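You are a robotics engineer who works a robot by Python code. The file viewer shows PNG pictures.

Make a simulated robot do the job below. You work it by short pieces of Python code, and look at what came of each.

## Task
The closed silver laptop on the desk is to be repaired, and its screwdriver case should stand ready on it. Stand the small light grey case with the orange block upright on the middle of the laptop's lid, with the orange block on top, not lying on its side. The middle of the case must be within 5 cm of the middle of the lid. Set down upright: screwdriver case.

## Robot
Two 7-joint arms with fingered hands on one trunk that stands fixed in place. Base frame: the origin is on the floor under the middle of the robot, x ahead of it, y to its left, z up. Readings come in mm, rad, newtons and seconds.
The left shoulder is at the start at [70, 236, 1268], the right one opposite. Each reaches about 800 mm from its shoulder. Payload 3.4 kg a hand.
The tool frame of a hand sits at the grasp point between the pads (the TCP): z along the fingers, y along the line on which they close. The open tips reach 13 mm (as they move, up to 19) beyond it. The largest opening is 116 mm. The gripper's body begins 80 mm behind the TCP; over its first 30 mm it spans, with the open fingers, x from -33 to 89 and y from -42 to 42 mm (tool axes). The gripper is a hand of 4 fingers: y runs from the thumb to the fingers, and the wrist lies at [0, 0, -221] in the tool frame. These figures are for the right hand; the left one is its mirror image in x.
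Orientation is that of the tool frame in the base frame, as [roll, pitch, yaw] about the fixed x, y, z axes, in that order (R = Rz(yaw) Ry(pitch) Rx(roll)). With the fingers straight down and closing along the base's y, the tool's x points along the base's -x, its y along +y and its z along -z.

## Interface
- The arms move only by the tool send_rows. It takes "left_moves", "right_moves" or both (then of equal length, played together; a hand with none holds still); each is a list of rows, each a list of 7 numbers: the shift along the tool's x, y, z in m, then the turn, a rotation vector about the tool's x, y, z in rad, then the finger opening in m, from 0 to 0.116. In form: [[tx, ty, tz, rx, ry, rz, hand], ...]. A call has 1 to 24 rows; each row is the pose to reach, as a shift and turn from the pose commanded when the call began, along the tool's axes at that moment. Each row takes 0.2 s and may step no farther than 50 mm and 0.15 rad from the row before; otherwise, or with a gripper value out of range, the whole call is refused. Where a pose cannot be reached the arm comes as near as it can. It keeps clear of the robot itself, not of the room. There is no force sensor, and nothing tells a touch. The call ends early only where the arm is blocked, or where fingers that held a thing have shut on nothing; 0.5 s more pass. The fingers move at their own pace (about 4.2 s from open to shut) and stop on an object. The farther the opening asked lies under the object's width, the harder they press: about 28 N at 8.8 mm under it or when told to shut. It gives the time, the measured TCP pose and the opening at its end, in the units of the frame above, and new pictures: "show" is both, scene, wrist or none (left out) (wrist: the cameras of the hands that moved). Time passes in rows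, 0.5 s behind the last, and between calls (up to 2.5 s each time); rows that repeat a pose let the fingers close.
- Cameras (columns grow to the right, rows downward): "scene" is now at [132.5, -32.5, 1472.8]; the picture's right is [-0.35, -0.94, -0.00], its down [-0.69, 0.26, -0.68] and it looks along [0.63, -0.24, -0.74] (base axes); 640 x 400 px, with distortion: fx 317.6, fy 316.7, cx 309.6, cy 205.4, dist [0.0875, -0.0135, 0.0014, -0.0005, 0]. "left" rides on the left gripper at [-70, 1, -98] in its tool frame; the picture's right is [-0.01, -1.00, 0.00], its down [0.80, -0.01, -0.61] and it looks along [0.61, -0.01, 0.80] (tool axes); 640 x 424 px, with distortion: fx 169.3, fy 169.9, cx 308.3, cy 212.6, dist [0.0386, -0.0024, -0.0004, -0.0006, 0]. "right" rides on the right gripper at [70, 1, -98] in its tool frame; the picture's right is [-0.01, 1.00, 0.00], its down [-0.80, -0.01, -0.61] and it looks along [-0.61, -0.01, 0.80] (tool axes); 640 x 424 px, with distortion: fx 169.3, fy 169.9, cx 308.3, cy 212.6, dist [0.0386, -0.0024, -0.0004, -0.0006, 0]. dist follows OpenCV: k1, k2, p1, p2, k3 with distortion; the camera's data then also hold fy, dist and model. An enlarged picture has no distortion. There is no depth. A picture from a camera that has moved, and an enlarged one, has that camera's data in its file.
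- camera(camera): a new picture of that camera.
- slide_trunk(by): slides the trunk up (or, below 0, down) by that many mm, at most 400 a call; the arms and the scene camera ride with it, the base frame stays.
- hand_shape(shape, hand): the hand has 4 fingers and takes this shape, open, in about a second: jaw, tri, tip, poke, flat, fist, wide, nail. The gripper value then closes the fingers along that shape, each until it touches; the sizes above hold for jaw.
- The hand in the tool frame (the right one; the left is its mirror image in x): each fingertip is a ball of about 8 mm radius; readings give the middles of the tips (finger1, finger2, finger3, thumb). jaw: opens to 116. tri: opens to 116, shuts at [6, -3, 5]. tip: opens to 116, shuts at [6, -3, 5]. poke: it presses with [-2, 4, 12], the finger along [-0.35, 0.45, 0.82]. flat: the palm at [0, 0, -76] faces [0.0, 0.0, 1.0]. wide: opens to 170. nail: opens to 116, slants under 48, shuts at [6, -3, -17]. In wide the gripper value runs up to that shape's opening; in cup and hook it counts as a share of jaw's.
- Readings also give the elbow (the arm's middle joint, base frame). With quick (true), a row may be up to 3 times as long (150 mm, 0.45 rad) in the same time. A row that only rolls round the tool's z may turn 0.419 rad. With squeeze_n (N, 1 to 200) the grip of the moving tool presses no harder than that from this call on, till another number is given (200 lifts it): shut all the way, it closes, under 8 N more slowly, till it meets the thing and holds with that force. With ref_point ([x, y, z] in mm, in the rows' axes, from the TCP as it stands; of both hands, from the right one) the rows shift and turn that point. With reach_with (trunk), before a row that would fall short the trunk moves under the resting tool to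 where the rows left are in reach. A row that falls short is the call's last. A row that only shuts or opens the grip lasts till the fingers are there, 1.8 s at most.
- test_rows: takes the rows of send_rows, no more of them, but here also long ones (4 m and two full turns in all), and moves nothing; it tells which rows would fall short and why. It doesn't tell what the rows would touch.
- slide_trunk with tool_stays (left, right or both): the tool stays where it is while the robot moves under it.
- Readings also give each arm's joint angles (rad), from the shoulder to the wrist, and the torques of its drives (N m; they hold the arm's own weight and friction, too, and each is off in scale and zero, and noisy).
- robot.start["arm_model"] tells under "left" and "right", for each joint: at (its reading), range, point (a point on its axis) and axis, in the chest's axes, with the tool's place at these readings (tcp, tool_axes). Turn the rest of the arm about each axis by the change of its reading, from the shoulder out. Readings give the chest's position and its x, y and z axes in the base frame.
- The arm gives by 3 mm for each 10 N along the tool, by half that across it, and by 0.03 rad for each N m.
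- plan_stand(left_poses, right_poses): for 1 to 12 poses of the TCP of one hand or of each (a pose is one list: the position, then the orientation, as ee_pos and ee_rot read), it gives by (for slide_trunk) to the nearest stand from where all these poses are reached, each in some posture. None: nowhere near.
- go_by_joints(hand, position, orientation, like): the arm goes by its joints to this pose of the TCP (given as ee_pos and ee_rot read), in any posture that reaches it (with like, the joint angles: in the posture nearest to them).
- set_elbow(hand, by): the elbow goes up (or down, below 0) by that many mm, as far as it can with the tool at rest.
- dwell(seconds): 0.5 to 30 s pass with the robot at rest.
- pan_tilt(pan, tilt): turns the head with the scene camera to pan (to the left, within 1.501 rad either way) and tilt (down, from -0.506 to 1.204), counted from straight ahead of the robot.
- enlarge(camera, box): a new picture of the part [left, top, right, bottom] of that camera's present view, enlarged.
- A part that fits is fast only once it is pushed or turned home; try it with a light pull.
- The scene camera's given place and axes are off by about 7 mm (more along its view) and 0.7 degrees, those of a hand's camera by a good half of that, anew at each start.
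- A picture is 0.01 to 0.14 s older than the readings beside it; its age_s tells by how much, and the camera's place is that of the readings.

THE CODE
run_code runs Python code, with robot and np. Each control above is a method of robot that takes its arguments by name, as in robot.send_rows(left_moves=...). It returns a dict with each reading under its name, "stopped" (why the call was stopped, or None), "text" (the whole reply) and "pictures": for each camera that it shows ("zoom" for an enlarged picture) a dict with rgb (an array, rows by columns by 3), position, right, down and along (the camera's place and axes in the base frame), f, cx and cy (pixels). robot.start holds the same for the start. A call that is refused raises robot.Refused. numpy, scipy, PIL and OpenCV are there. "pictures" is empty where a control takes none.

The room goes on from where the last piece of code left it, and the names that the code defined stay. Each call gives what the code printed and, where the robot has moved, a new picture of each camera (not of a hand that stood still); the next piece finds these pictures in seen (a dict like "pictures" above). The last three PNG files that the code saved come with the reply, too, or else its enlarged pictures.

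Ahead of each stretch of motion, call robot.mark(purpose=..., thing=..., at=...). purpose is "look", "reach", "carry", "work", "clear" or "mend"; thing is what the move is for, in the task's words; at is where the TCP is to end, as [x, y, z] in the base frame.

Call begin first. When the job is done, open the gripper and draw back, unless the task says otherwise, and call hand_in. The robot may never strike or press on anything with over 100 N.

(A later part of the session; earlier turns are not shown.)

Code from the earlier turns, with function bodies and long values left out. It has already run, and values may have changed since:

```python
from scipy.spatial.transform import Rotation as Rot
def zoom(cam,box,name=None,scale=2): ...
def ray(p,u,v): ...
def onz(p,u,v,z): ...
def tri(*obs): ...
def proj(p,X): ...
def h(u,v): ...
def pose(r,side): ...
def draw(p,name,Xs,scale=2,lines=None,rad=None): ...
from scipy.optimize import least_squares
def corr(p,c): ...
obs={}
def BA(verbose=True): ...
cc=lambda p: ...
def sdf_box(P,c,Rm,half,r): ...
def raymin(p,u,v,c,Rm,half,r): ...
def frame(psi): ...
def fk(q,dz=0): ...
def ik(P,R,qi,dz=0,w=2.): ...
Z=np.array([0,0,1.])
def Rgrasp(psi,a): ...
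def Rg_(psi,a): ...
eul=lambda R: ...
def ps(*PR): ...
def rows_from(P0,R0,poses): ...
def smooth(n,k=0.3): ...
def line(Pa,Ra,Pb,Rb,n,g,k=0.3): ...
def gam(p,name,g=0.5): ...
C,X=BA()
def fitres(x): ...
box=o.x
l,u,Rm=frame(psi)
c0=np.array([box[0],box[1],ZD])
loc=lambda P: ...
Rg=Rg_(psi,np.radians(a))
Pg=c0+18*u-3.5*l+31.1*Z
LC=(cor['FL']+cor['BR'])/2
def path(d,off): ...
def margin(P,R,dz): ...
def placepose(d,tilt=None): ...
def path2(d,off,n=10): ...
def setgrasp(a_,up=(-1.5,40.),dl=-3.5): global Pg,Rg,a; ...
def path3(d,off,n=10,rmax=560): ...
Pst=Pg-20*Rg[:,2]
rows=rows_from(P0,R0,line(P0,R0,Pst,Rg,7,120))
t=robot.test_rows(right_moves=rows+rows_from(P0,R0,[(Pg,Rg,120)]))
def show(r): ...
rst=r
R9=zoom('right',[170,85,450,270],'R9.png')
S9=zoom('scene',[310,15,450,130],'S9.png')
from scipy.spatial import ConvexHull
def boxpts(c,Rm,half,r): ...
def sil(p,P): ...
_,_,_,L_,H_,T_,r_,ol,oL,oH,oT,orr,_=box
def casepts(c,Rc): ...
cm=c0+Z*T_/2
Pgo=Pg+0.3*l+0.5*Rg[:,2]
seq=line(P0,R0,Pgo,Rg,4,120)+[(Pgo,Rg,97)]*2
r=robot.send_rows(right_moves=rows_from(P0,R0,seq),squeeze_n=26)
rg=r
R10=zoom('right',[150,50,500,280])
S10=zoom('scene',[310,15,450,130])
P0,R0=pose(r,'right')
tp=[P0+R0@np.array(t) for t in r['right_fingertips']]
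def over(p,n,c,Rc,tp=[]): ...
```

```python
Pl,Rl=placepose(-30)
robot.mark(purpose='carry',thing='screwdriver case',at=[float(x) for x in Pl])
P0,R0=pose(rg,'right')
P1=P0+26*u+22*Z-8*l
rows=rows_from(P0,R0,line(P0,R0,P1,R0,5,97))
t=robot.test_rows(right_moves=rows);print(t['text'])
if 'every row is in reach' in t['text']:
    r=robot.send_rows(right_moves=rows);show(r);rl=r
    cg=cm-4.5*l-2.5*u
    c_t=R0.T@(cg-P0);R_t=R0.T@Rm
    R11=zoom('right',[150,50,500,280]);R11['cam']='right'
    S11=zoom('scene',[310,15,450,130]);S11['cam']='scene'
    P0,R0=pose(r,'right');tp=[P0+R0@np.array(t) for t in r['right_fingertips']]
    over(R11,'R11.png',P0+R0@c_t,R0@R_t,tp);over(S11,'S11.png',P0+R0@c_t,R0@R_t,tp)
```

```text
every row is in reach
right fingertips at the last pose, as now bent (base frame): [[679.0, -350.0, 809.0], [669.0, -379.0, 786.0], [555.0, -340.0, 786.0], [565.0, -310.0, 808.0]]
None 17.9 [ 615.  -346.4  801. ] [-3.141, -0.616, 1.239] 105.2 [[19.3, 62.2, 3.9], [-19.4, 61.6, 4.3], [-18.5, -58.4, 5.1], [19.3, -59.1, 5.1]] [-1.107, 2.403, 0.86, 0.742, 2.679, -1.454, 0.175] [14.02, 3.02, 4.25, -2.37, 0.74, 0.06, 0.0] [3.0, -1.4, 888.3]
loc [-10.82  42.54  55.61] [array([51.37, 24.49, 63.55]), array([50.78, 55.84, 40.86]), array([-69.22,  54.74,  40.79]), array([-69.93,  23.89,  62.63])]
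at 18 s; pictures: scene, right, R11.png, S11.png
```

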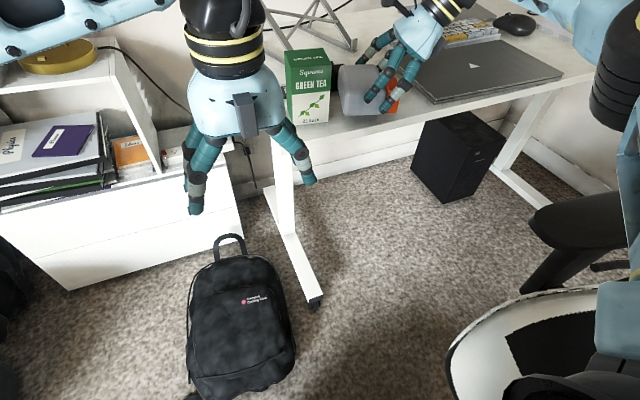

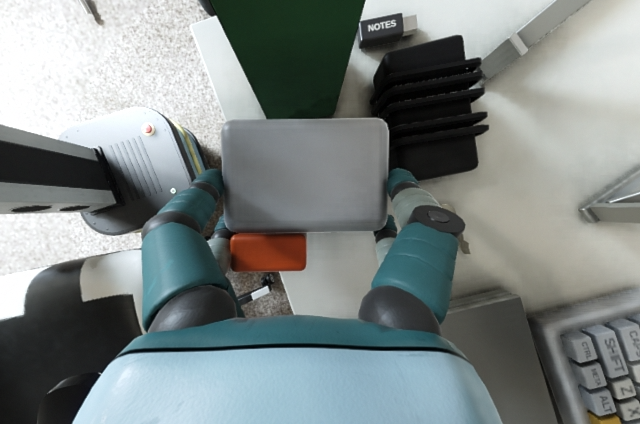

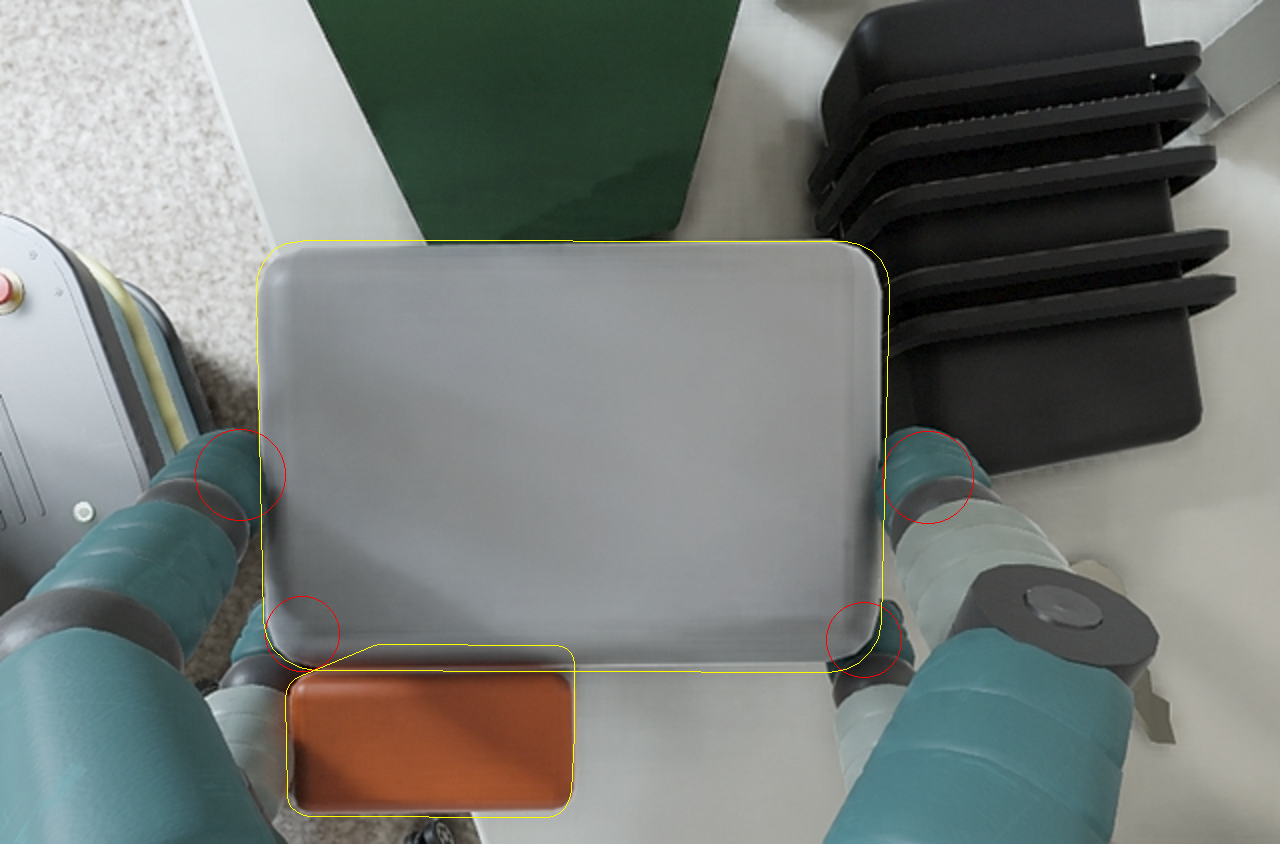

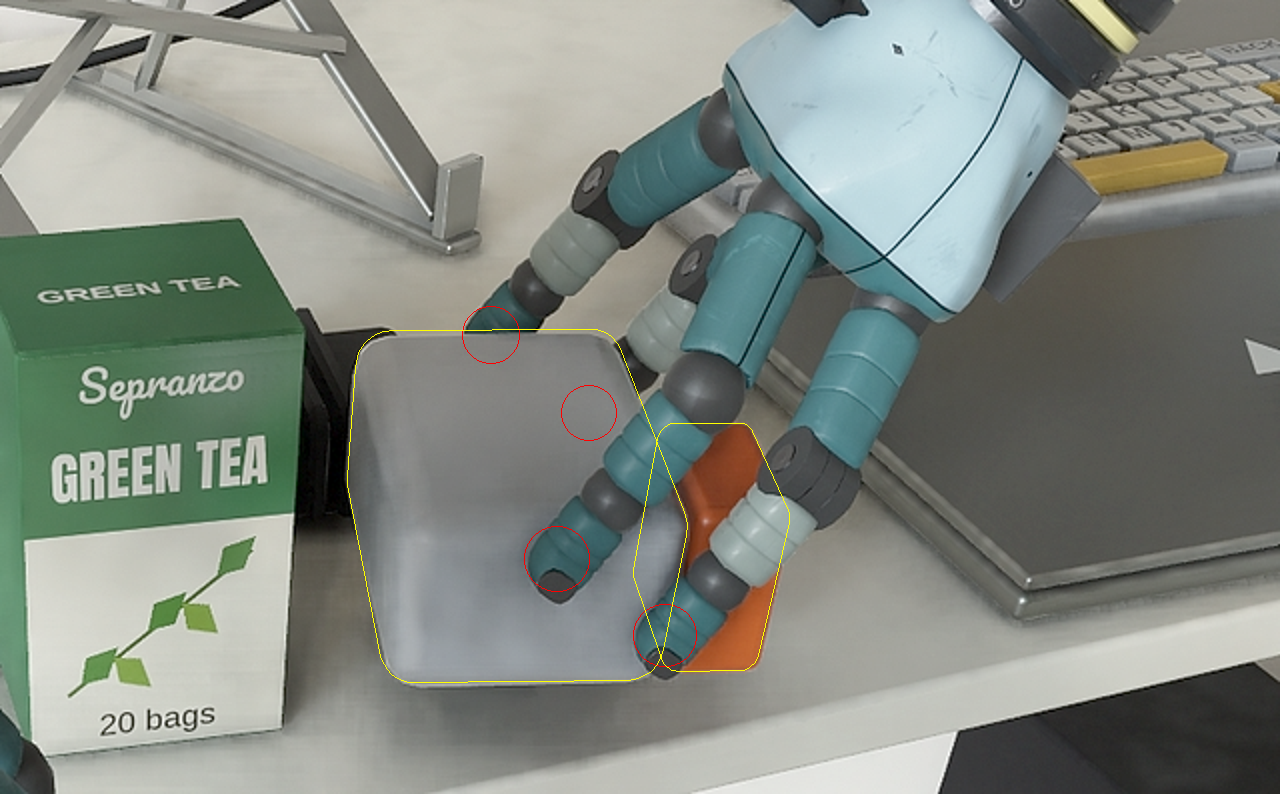

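```python
P0,R0=pose(rl,'right')
c_t=c_t+R_t@[-0.3,-0.3,-0.5]
def upright(d):
    lv=np.array([np.cos(np.radians(d+90)),np.sin(np.radians(d+90)),0]);dv=np.array([np.cos(np.radians(d)),np.sin(np.radians(d)),0])
    return np.stack([lv,Z,-dv],1)
SHo=np.array([70.5,-236,888.3])
def carry(d,bul,n=20,hov=12):
    Rc=upright(d);Rl=Rc@R_t.T;cl=LC+Z*(H_/2+hov)
    ca=P0+R0@c_t;rv=Rot.from_matrix(R0.T@Rl).as_rotvec();seq=[]
    for t in smooth(n,0.25):
        Rt=R0@Rot.from_rotvec(rv*t).as_matrix();ct=ca+(cl-ca)*t+np.sin(np.pi*t)*np.array(bul);seq.append((ct-Rt@c_t,Rt,97))
    return seq
def clear(P,R):
    pts_=np.concatenate(casepts(P+R@c_t,R@R_t))
    cam=np.array([P+R@np.array([x,y,z]) for x in(-33,89) for y in(-42,42) for z in(-80,-110)])
    ft=np.array([P+R@np.array([x,y,5]) for x in(-19,19) for y in(-62,62)])
    hold=lambda Q:sdf_box(Q,np.array([738,-304,763.]),frame(np.radians(-9))[2],[38,54,19],1).min()
    tea=lambda Q:sdf_box(Q,np.array([644,-228,801.]),frame(np.radians(-9))[2],[32,35,55],1).min()
    return np.array([pts_[:,2].min(),min(hold(pts_),hold(ft)-10),min(tea(pts_),tea(cam)),cam[:,2].min(),np.linalg.norm(P-221*R[:,2]-SHo)])
seq=carry(-28,[-28,0,22])
for P,R,g in seq: print((P+R@c_t).round(0),clear(P,R).round(0))
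rows=rows_from(P0,R0,seq);print(np.linalg.det(seq[-1][1]),np.linalg.norm(np.diff(np.array(rows)[:,3:6],axis=0),axis=1).max())
print(robot.test_rows(right_moves=rows+rows_from(P0,R0,[(seq[-1][0]-14*Z,seq[-1][1],97)]))['text'])
```

```text
[ 621. -329.  792.] [767.  15.  27. 849. 562.]
[ 620. -335.  794.] [767.  15.  34. 852. 563.]
[ 619. -345.  797.] [767.  15.  45. 857. 565.]
[ 617. -360.  801.] [767.  15.  61. 865. 567.]
[ 616. -378.  806.] [768.  20.  77. 874. 568.]
[ 614. -399.  811.] [768.  33.  93. 884. 568.]
[ 614. -419.  815.] [769.  49. 109. 893. 566.]
[ 614. -439.  819.] [770.  66. 125. 900. 563.]
[ 615. -460.  821.] [770.  83. 137. 900. 559.]
[ 618. -480.  823.] [771.  96. 144. 892. 555.]
[ 622. -501.  824.] [771. 109. 153. 882. 550.]
[ 627. -521.  824.] [771. 124. 165. 871. 544.]
[ 633. -541.  822.] [771. 139. 179. 860. 540.]
[ 640. -562.  821.] [771. 156. 194. 848. 536.]
[ 648. -582.  818.] [771. 173. 212. 835. 533.]
[ 656. -601.  816.] [772. 185. 232. 824. 532.]
[ 662. -615.  813.] [772. 195. 248. 816. 533.]
[ 667. -625.  812.] [773. 203. 261. 810. 534.]
[ 670. -632.  811.] [773. 208. 270. 806. 535.]
[ 671. -634.  810.] [773. 210. 273. 805. 536.]
0.9999999999999996 0.1330944883215896
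every row is in reach
right fingertips at the last pose, as now bent (base frame): [[685.0, -571.0, 801.0], [705.0, -582.0, 831.0], [648.0, -688.0, 832.0], [629.0, -678.0, 801.0]]
at 18 s; pictures: scene
```

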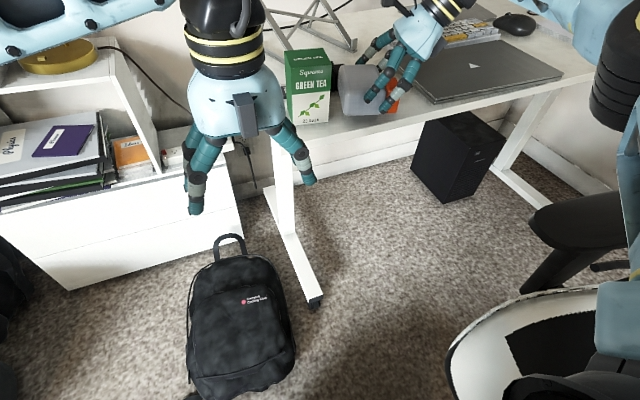

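```python
seq=carry(-28,[-32,0,36],n=22,hov=14)
print(np.array([clear(P,R) for P,R,g in seq]).round(0).T)
rows=rows_from(P0,R0,seq)
t=robot.test_rows(right_moves=rows+rows_from(P0,R0,[(seq[-1][0]-16*Z,seq[-1][1],97)]));print(t['text'])
if 'every row is in reach' in t['text']:
    robot.mark(purpose='carry',thing='screwdriver case',at=[float(x) for x in seq[-1][0]-14*Z])
    r=robot.send_rows(right_moves=rows);show(r);rh=r;print(seq[-1][0],eul(seq[-1][1]))
    R12=zoom('right',[150,50,500,280]);R12['cam']='right'
    S12=zoom('scene',[400,0,570,110]);S12['cam']='scene'
    P0,R0=pose(r,'right');tp=[P0+R0@np.array(t) for t in r['right_fingertips']]
    over(R12,'R12.png',P0+R0@c_t,R0@R_t,tp);over(S12,'S12.png',P0+R0@c_t,R0@R_t,tp)
```

```text
[[767. 768. 769. 771. 774. 777. 779. 782. 784. 785. 786. 786. 785. 784.
  783. 781. 779. 778. 776. 776. 775. 775.]
 [ 15.  15.  16.  17.  21.  31.  45.  60.  75.  90. 105. 116. 127. 140.
  153. 168. 181. 191. 199. 205. 209. 211.]
 [ 27.  33.  42.  55.  70.  84.  99. 114. 129. 144. 152. 158. 167. 178.
  192. 205. 222. 238. 253. 263. 270. 273.]
 [849. 852. 858. 866. 876. 887. 898. 907. 916. 914. 907. 898. 888. 876.
  864. 851. 838. 826. 818. 812. 808. 807.]
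 [562. 563. 564. 566. 567. 568. 568. 566. 563. 560. 556. 551. 546. 542.
  538. 535. 533. 533. 533. 535. 536. 536.]]
every row is in reach
right fingertips at the last pose, as now bent (base frame): [[685.0, -571.0, 801.0], [705.0, -582.0, 831.0], [648.0, -688.0, 832.0], [629.0, -678.0, 801.0]]
None 23.0 [ 661.8 -630.1  834.3] [-3.128, 0.953, 2.659] 105.2 [[19.3, 62.2, 3.9], [-19.4, 61.6, 4.3], [-18.5, -58.4, 5.1], [19.3, -59.1, 5.1]] [-0.838, 2.154, 0.55, 1.011, 1.644, -0.588, -1.028] [11.67, 8.25, 5.33, -3.15, -0.31, 0.87, -0.04] [2.2, -2.2, 889.8]
loc [125.94 295.47  88.91] [array([128.02, 232.93,  70.43]), array([150.41, 236.94, 101.75]), array([131.25, 355.4 , 101.5 ]), array([109.49, 352.81,  70.69])]
[ 662.73 -629.1   833.42] [-3.1352688510983935, 0.9567880847628261, 2.6577362690263264]
at 23 s; pictures: scene, right, R12.png, S12.png
```

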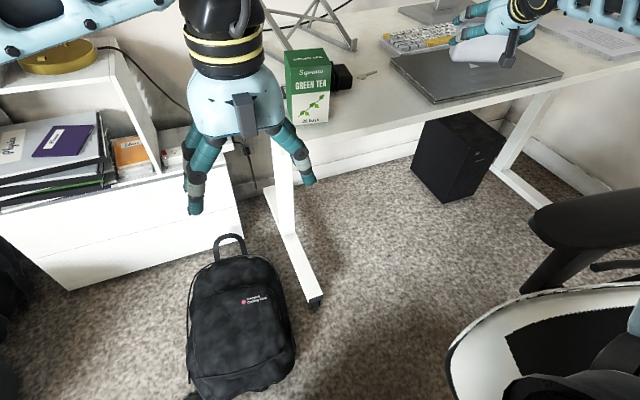

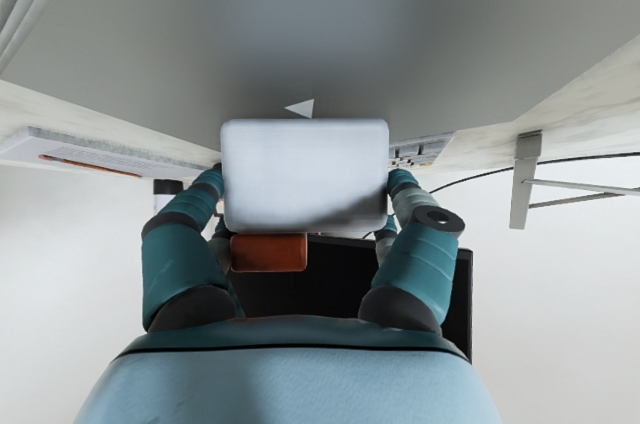

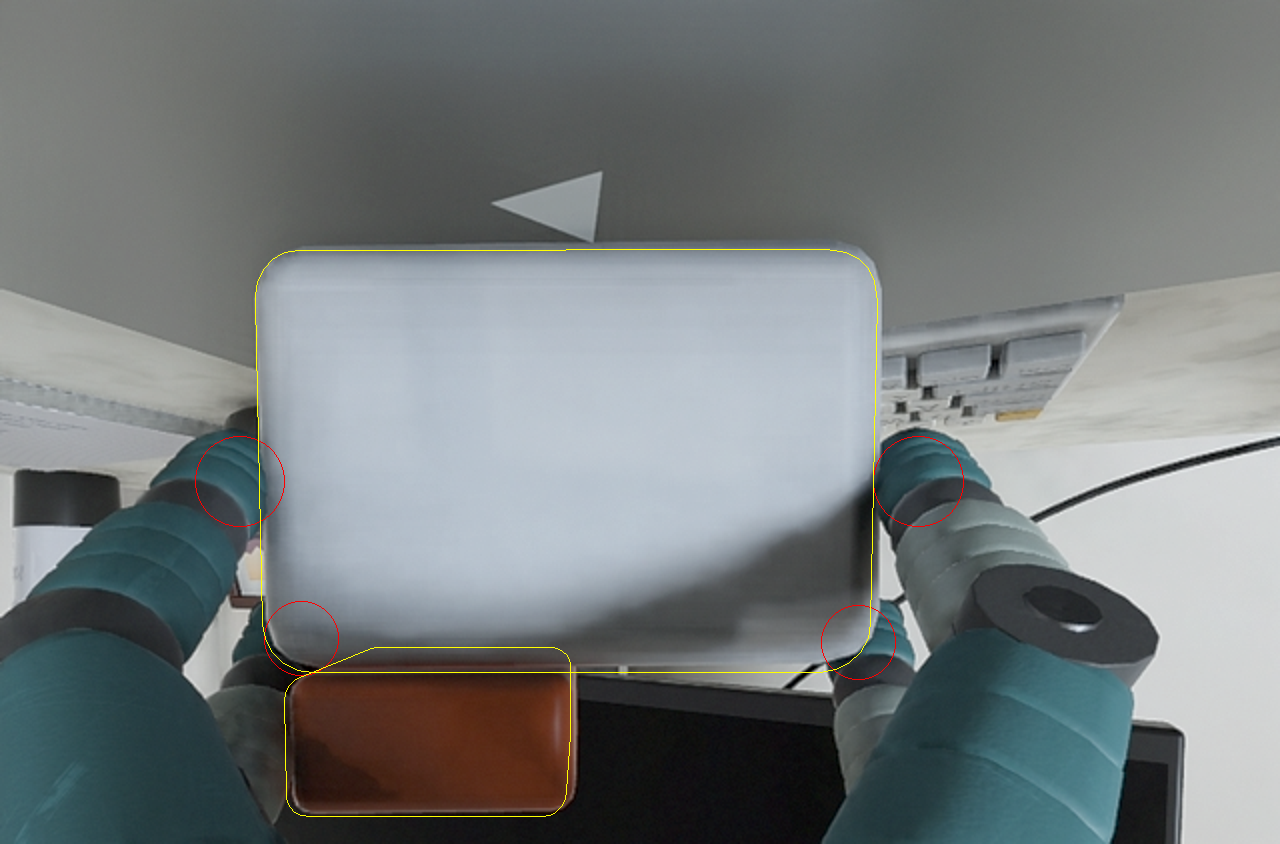

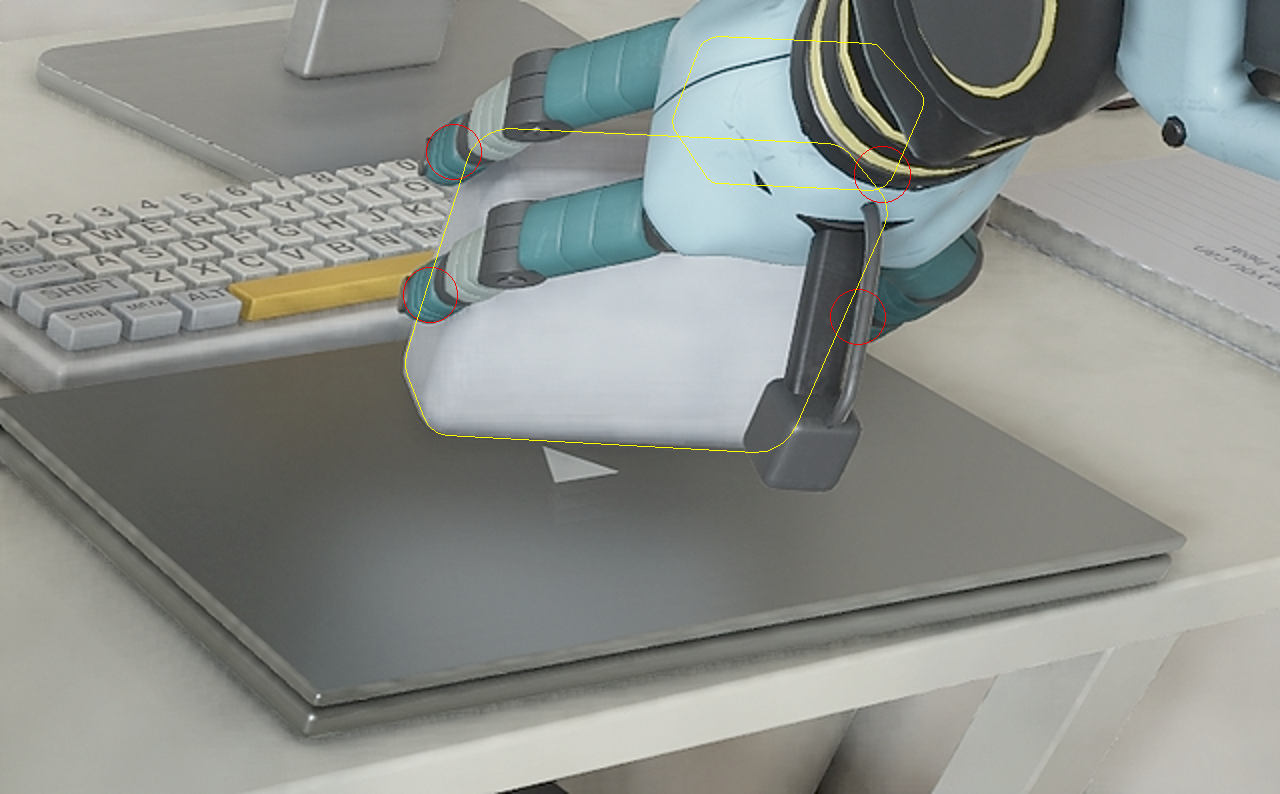

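```python
lg={'logo top':((593,242),(542,446)),'logo L':((603,171),(555,483)),'logo R':((490,203),(620,472))}
for k,(a_,b_) in lg.items():
    print(k,X[k],tri((cc(R12),*h(*a_)),*[(cc(o_[0]),*h(o_[1],o_[2])) for o_ in obs[k]],(cc(S12),*h(*b_))),onz(cc(R12),*h(*a_),761),onz(cc(S12),*h(*b_),761))
print('FR',onz(cc(S12),*h(1185,537),761),'FL',onz(cc(S12),*h(320,694),761))
eg=[(R12,400,244),(R12,600,242),(R12,800,240),(R12,881,320),(R12,880,560),(R12,256,330),(R12,261,560),(R12,650,664),(R12,800,663),(S12,500,438),(S12,700,449),(S12,415,400),(S12,600,136)]
def f(x):
    c=P0+R0@c_t+x[:3];Rc=Rot.from_rotvec(x[3:]*1e-3).as_matrix()@R0@R_t
    return np.r_[[raymin(cc(p),a_,b_,c,Rc,[L_/2,H_/2,T_/2],r_)*(2 if p is R12 else 1) for p,a_,b_ in eg],x[:3]/3,x[3:]/15]
o=least_squares(f,np.full(6,.5),diff_step=1e-2);print(o.x,o.fun)
cn=P0+R0@c_t+o.x[:3];Rn=Rot.from_rotvec(o.x[3:]*1e-3).as_matrix()@R0@R_t;print(cn,Rn[:,1]*1000,cn[2]-H_/2)
```

```text
logo top [ 683.41 -635.7   761.35] (array([ 683.85, -636.52,  760.51]), [1.3, 0.2, 0.7, 0.7, 0.5]) [ 680.26 -635.18  761.  ] [ 683.78 -636.7   761.  ]
logo L [ 661.31 -622.68  761.27] (array([ 661.41, -623.12,  760.7 ]), [1.1, 0.3, 0.6, 0.3, 0.4]) [ 659.06 -622.23  761.  ] [ 661.37 -623.35  761.  ]
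logo R [ 660.28 -646.61  761.12] (array([ 660.39, -647.28,  760.43]), [1.0, 0.4, 0.5, 0.7]) [ 657.78 -645.95  761.  ] [ 660.34 -647.66  761.  ]
FR [ 565.47 -779.42  761.  ] FL [ 581.13 -477.58  761.  ]
[ -0.09   0.7   -0.97 -13.32  -2.86  -3.48] [-0.04 -0.02 -0.    0.49  0.6   0.15  0.64 -0.9  -0.66 -1.4  -0.96 -0.58
  0.4  -0.03  0.23 -0.32 -0.89 -0.19 -0.23]
[ 669.67 -634.42  812.12] [  2.48  15.25 999.88] 774.8807629023377
at 23 s; pictures: none, as the robot has not moved
```

```python
P0,R0=pose(rh,'right')
dR=Rot.from_rotvec([0.011,-0.002,0]).as_matrix()
P1=cn+dR@(P0-cn)-15.8*Z;R1_=dR@R0
r=robot.send_rows(right_moves=rows_from(P0,R0,line(P0,R0,P1,R1_,5,97,k=0.4)));show(r);rd=r;print(P1)
R13=zoom('right',[150,50,500,280]);R13['cam']='right'
S13=zoom('scene',[400,0,570,110]);S13['cam']='scene'
P0,R0=pose(r,'right')
over(R13,'R13.png',P0+R0@c_t,R0@R_t);over(S13,'S13.png',P0+R0@c_t,R0@R_t)
```

```text
None 24.4 [ 663.5 -629.4  820. ] [3.138, 0.955, 2.655] 105.2 [[19.3, 62.2, 3.9], [-19.4, 61.6, 4.3], [-18.5, -58.4, 5.1], [19.3, -59.1, 5.1]] [-0.864, 2.145, 0.548, 1.019, 1.639, -0.552, -1.014] [11.32, 8.05, 5.44, -3.43, -0.23, 0.8, -0.09] [2.2, -2.2, 889.8]
loc [127.32 294.25  74.61] [array([128.84, 231.52,  56.73]), array([151.16, 235.6 ,  88.09]), array([133.19, 354.25,  86.65]), array([111.51, 351.58,  55.79])]
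[ 661.76 -630.34  818.53]
at 24 s; pictures: scene, right, R13.png, S13.png
```

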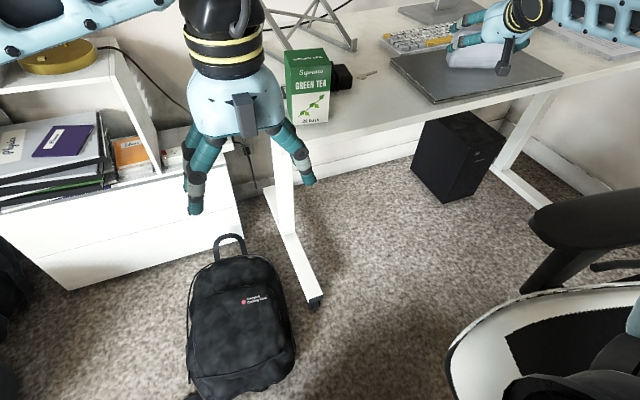

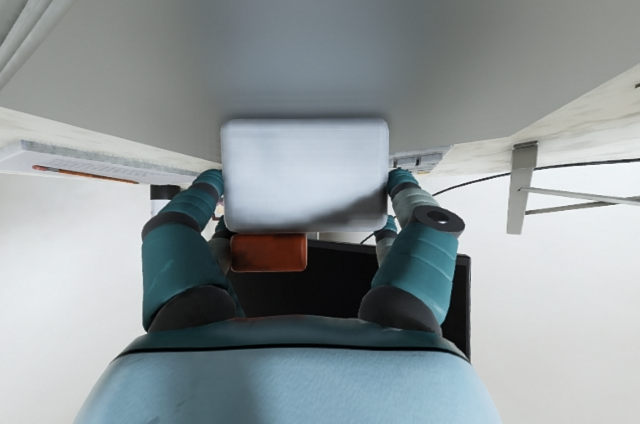

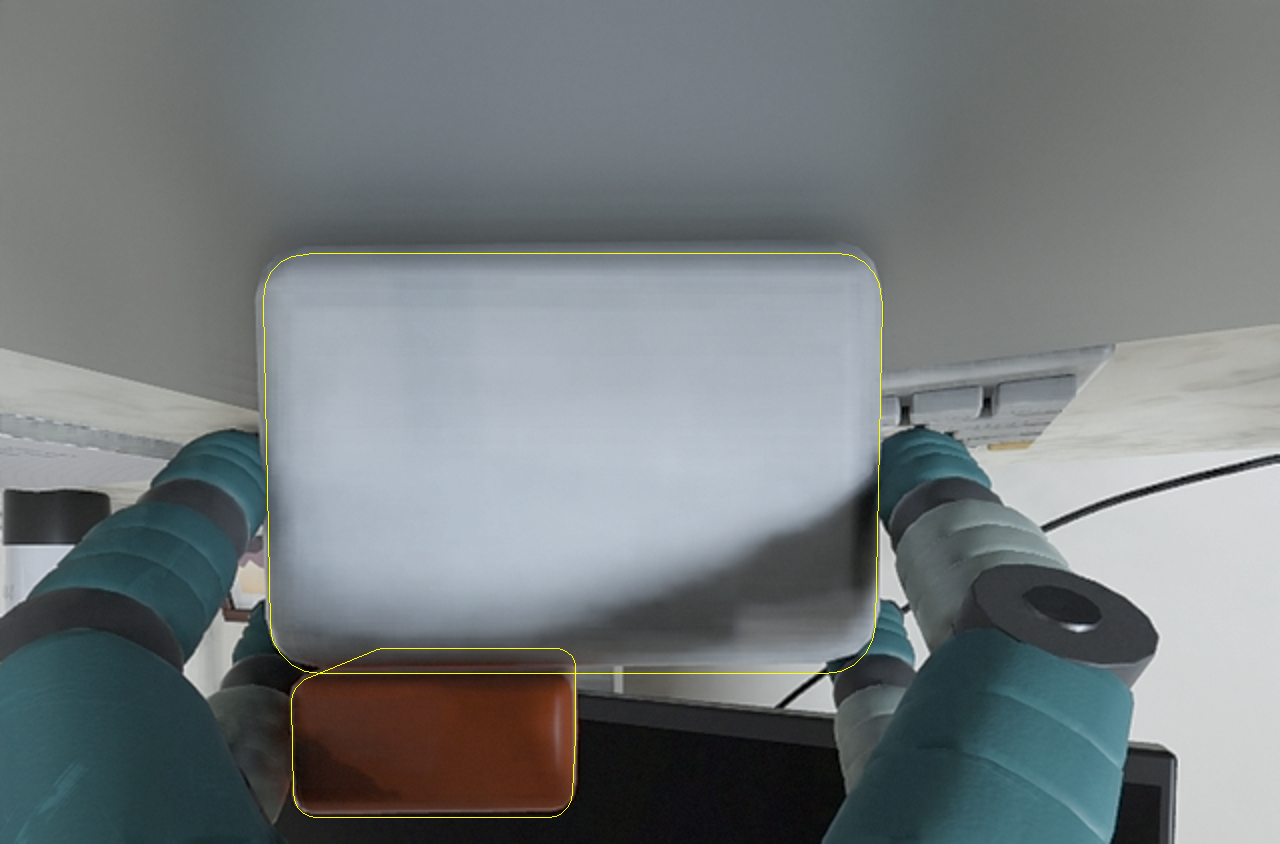

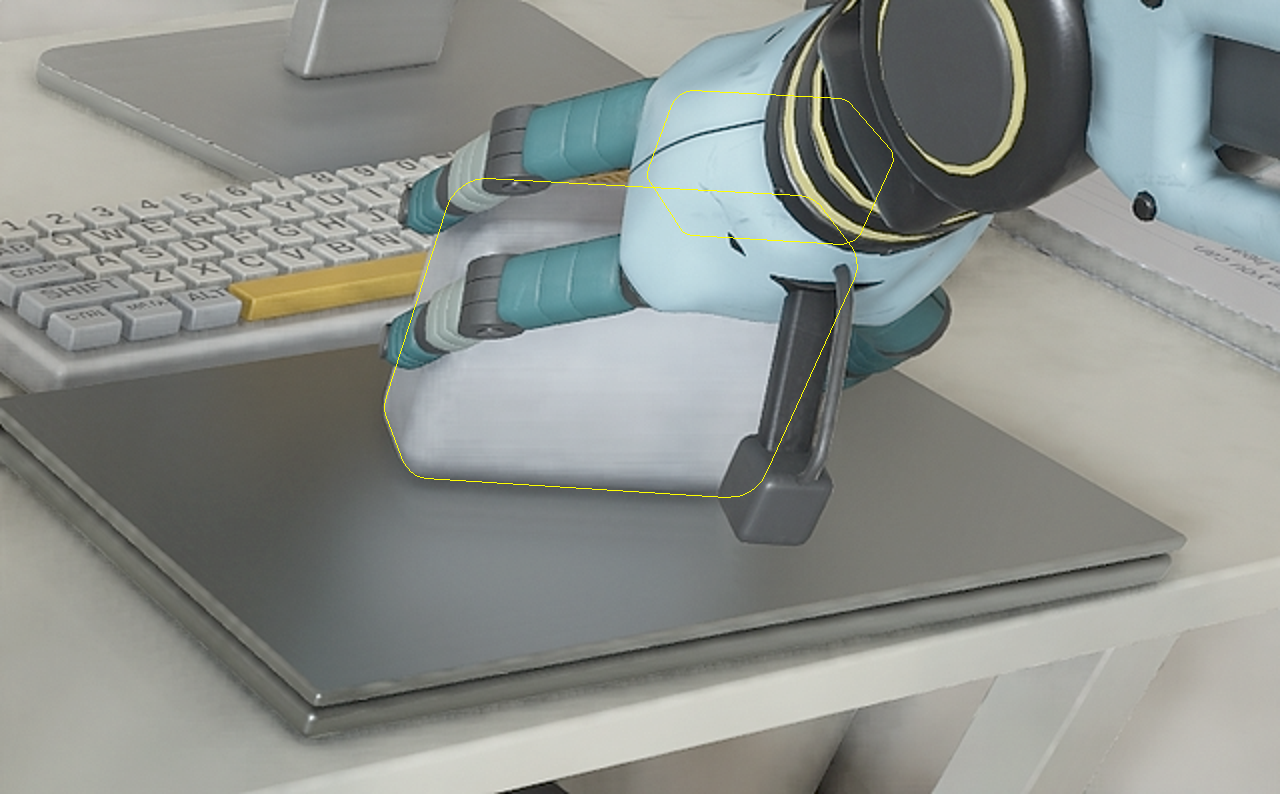

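```python
P0,R0=pose(rd,'right')
P1=P0-130*R0[:,2]+15*Z
seq=[(P0,R0,132)]+line(P0,R0,P1,R0,8,132,k=0.4)
rows=rows_from(P0,R0,seq)
t=robot.test_rows(right_moves=rows);print(t['text'])
if 'every row is in reach' in t['text']:
    robot.mark(purpose='clear',thing='screwdriver case',at=[float(x) for x in P1])
    r=robot.send_rows(right_moves=rows);show(r)
    cf=P0+R0@c_t;Rf=R0@R_t
    R14=zoom('right',[150,120,500,350]);R14['cam']='right'
    S14=zoom('scene',[380,0,580,125]);S14['cam']='scene'
    over(R14,'R14.png',cf,Rf);over(S14,'S14.png',cf,Rf);print(cf,LC)
    S15=zoom('scene',[260,20,420,135],'S15.png')
```

```text
every row is in reach
right fingertips at the last pose, as now bent (base frame): [[591.0, -522.0, 892.0], [611.0, -532.0, 922.0], [555.0, -639.0, 922.0], [535.0, -629.0, 891.0]]
None 27.4 [ 569.1 -580.5  908.9] [3.138, 0.957, 2.655] 130.7 [[19.5, 73.9, 0.1], [-18.3, 73.9, -0.1], [-19.7, -73.2, -0.6], [18.5, -73.6, 0.3]] [-0.131, 1.871, 0.332, 1.566, 1.3, -0.969, -0.86] [7.2, 10.32, 6.25, -1.47, -0.3, 0.44, -0.08] [1.2, -1.5, 890.3]
loc [ 22.13 278.81 163.51] [array([ 22.27, 204.04, 147.67]), array([ 43.62, 207.37, 178.68]), array([ 21.82, 352.84, 179.81]), array([  0.74, 349.97, 148.06])]
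[ 671.65 -634.17  798.81] [ 670.83 -634.04  761.  ]
at 27 s; pictures: scene, right, R14.png, S14.png, S15.png
```

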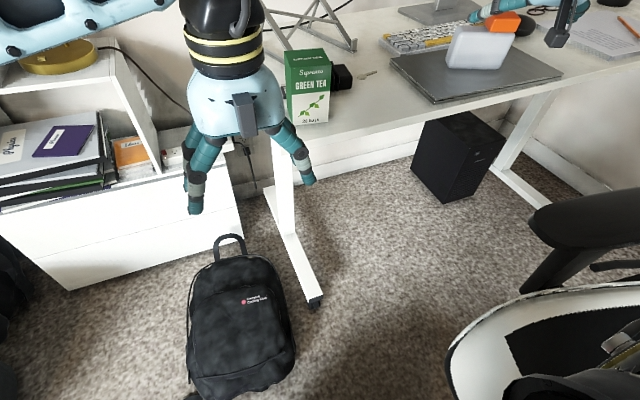

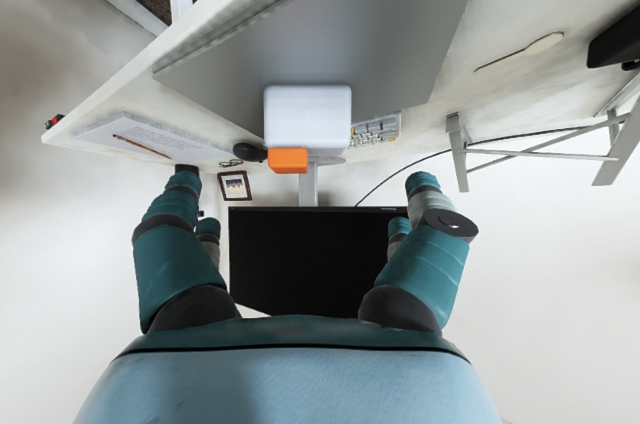

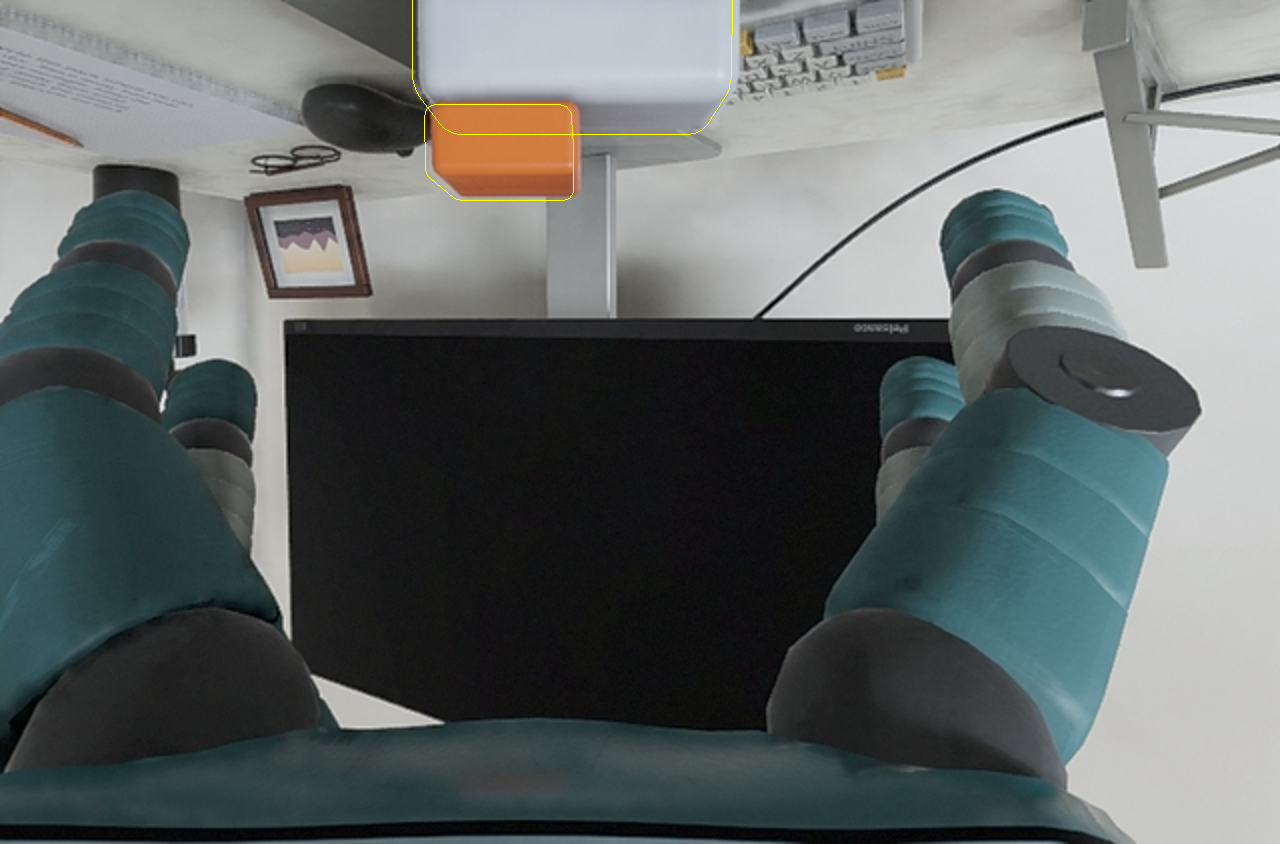

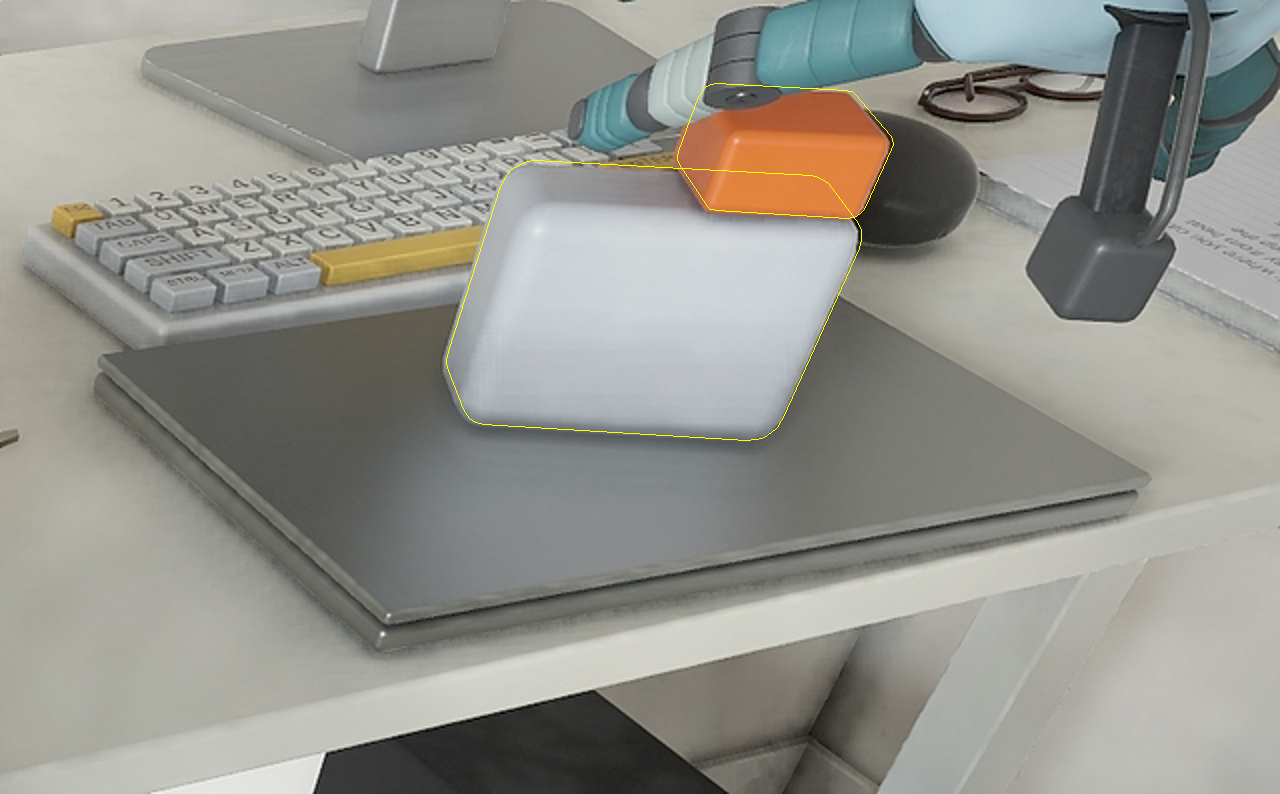

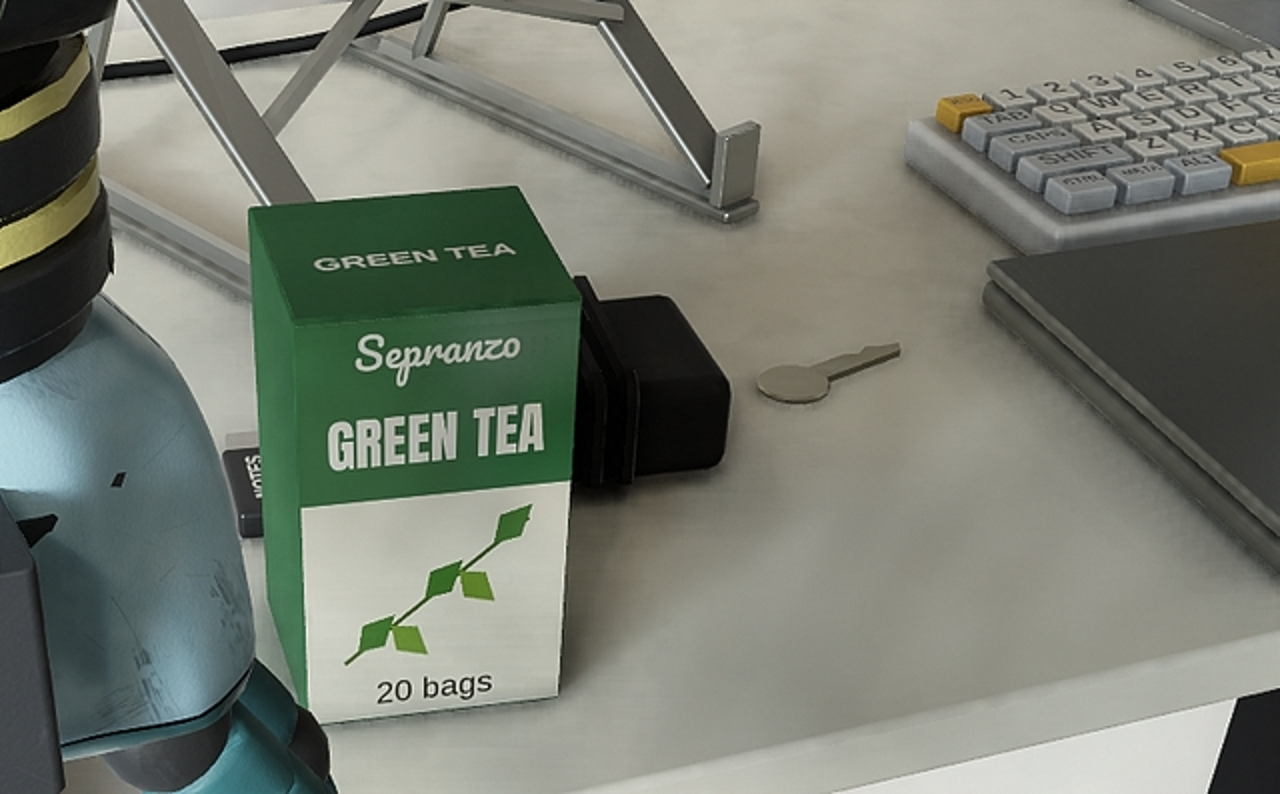

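Request:
hand_in()

```text
Handed in.
```

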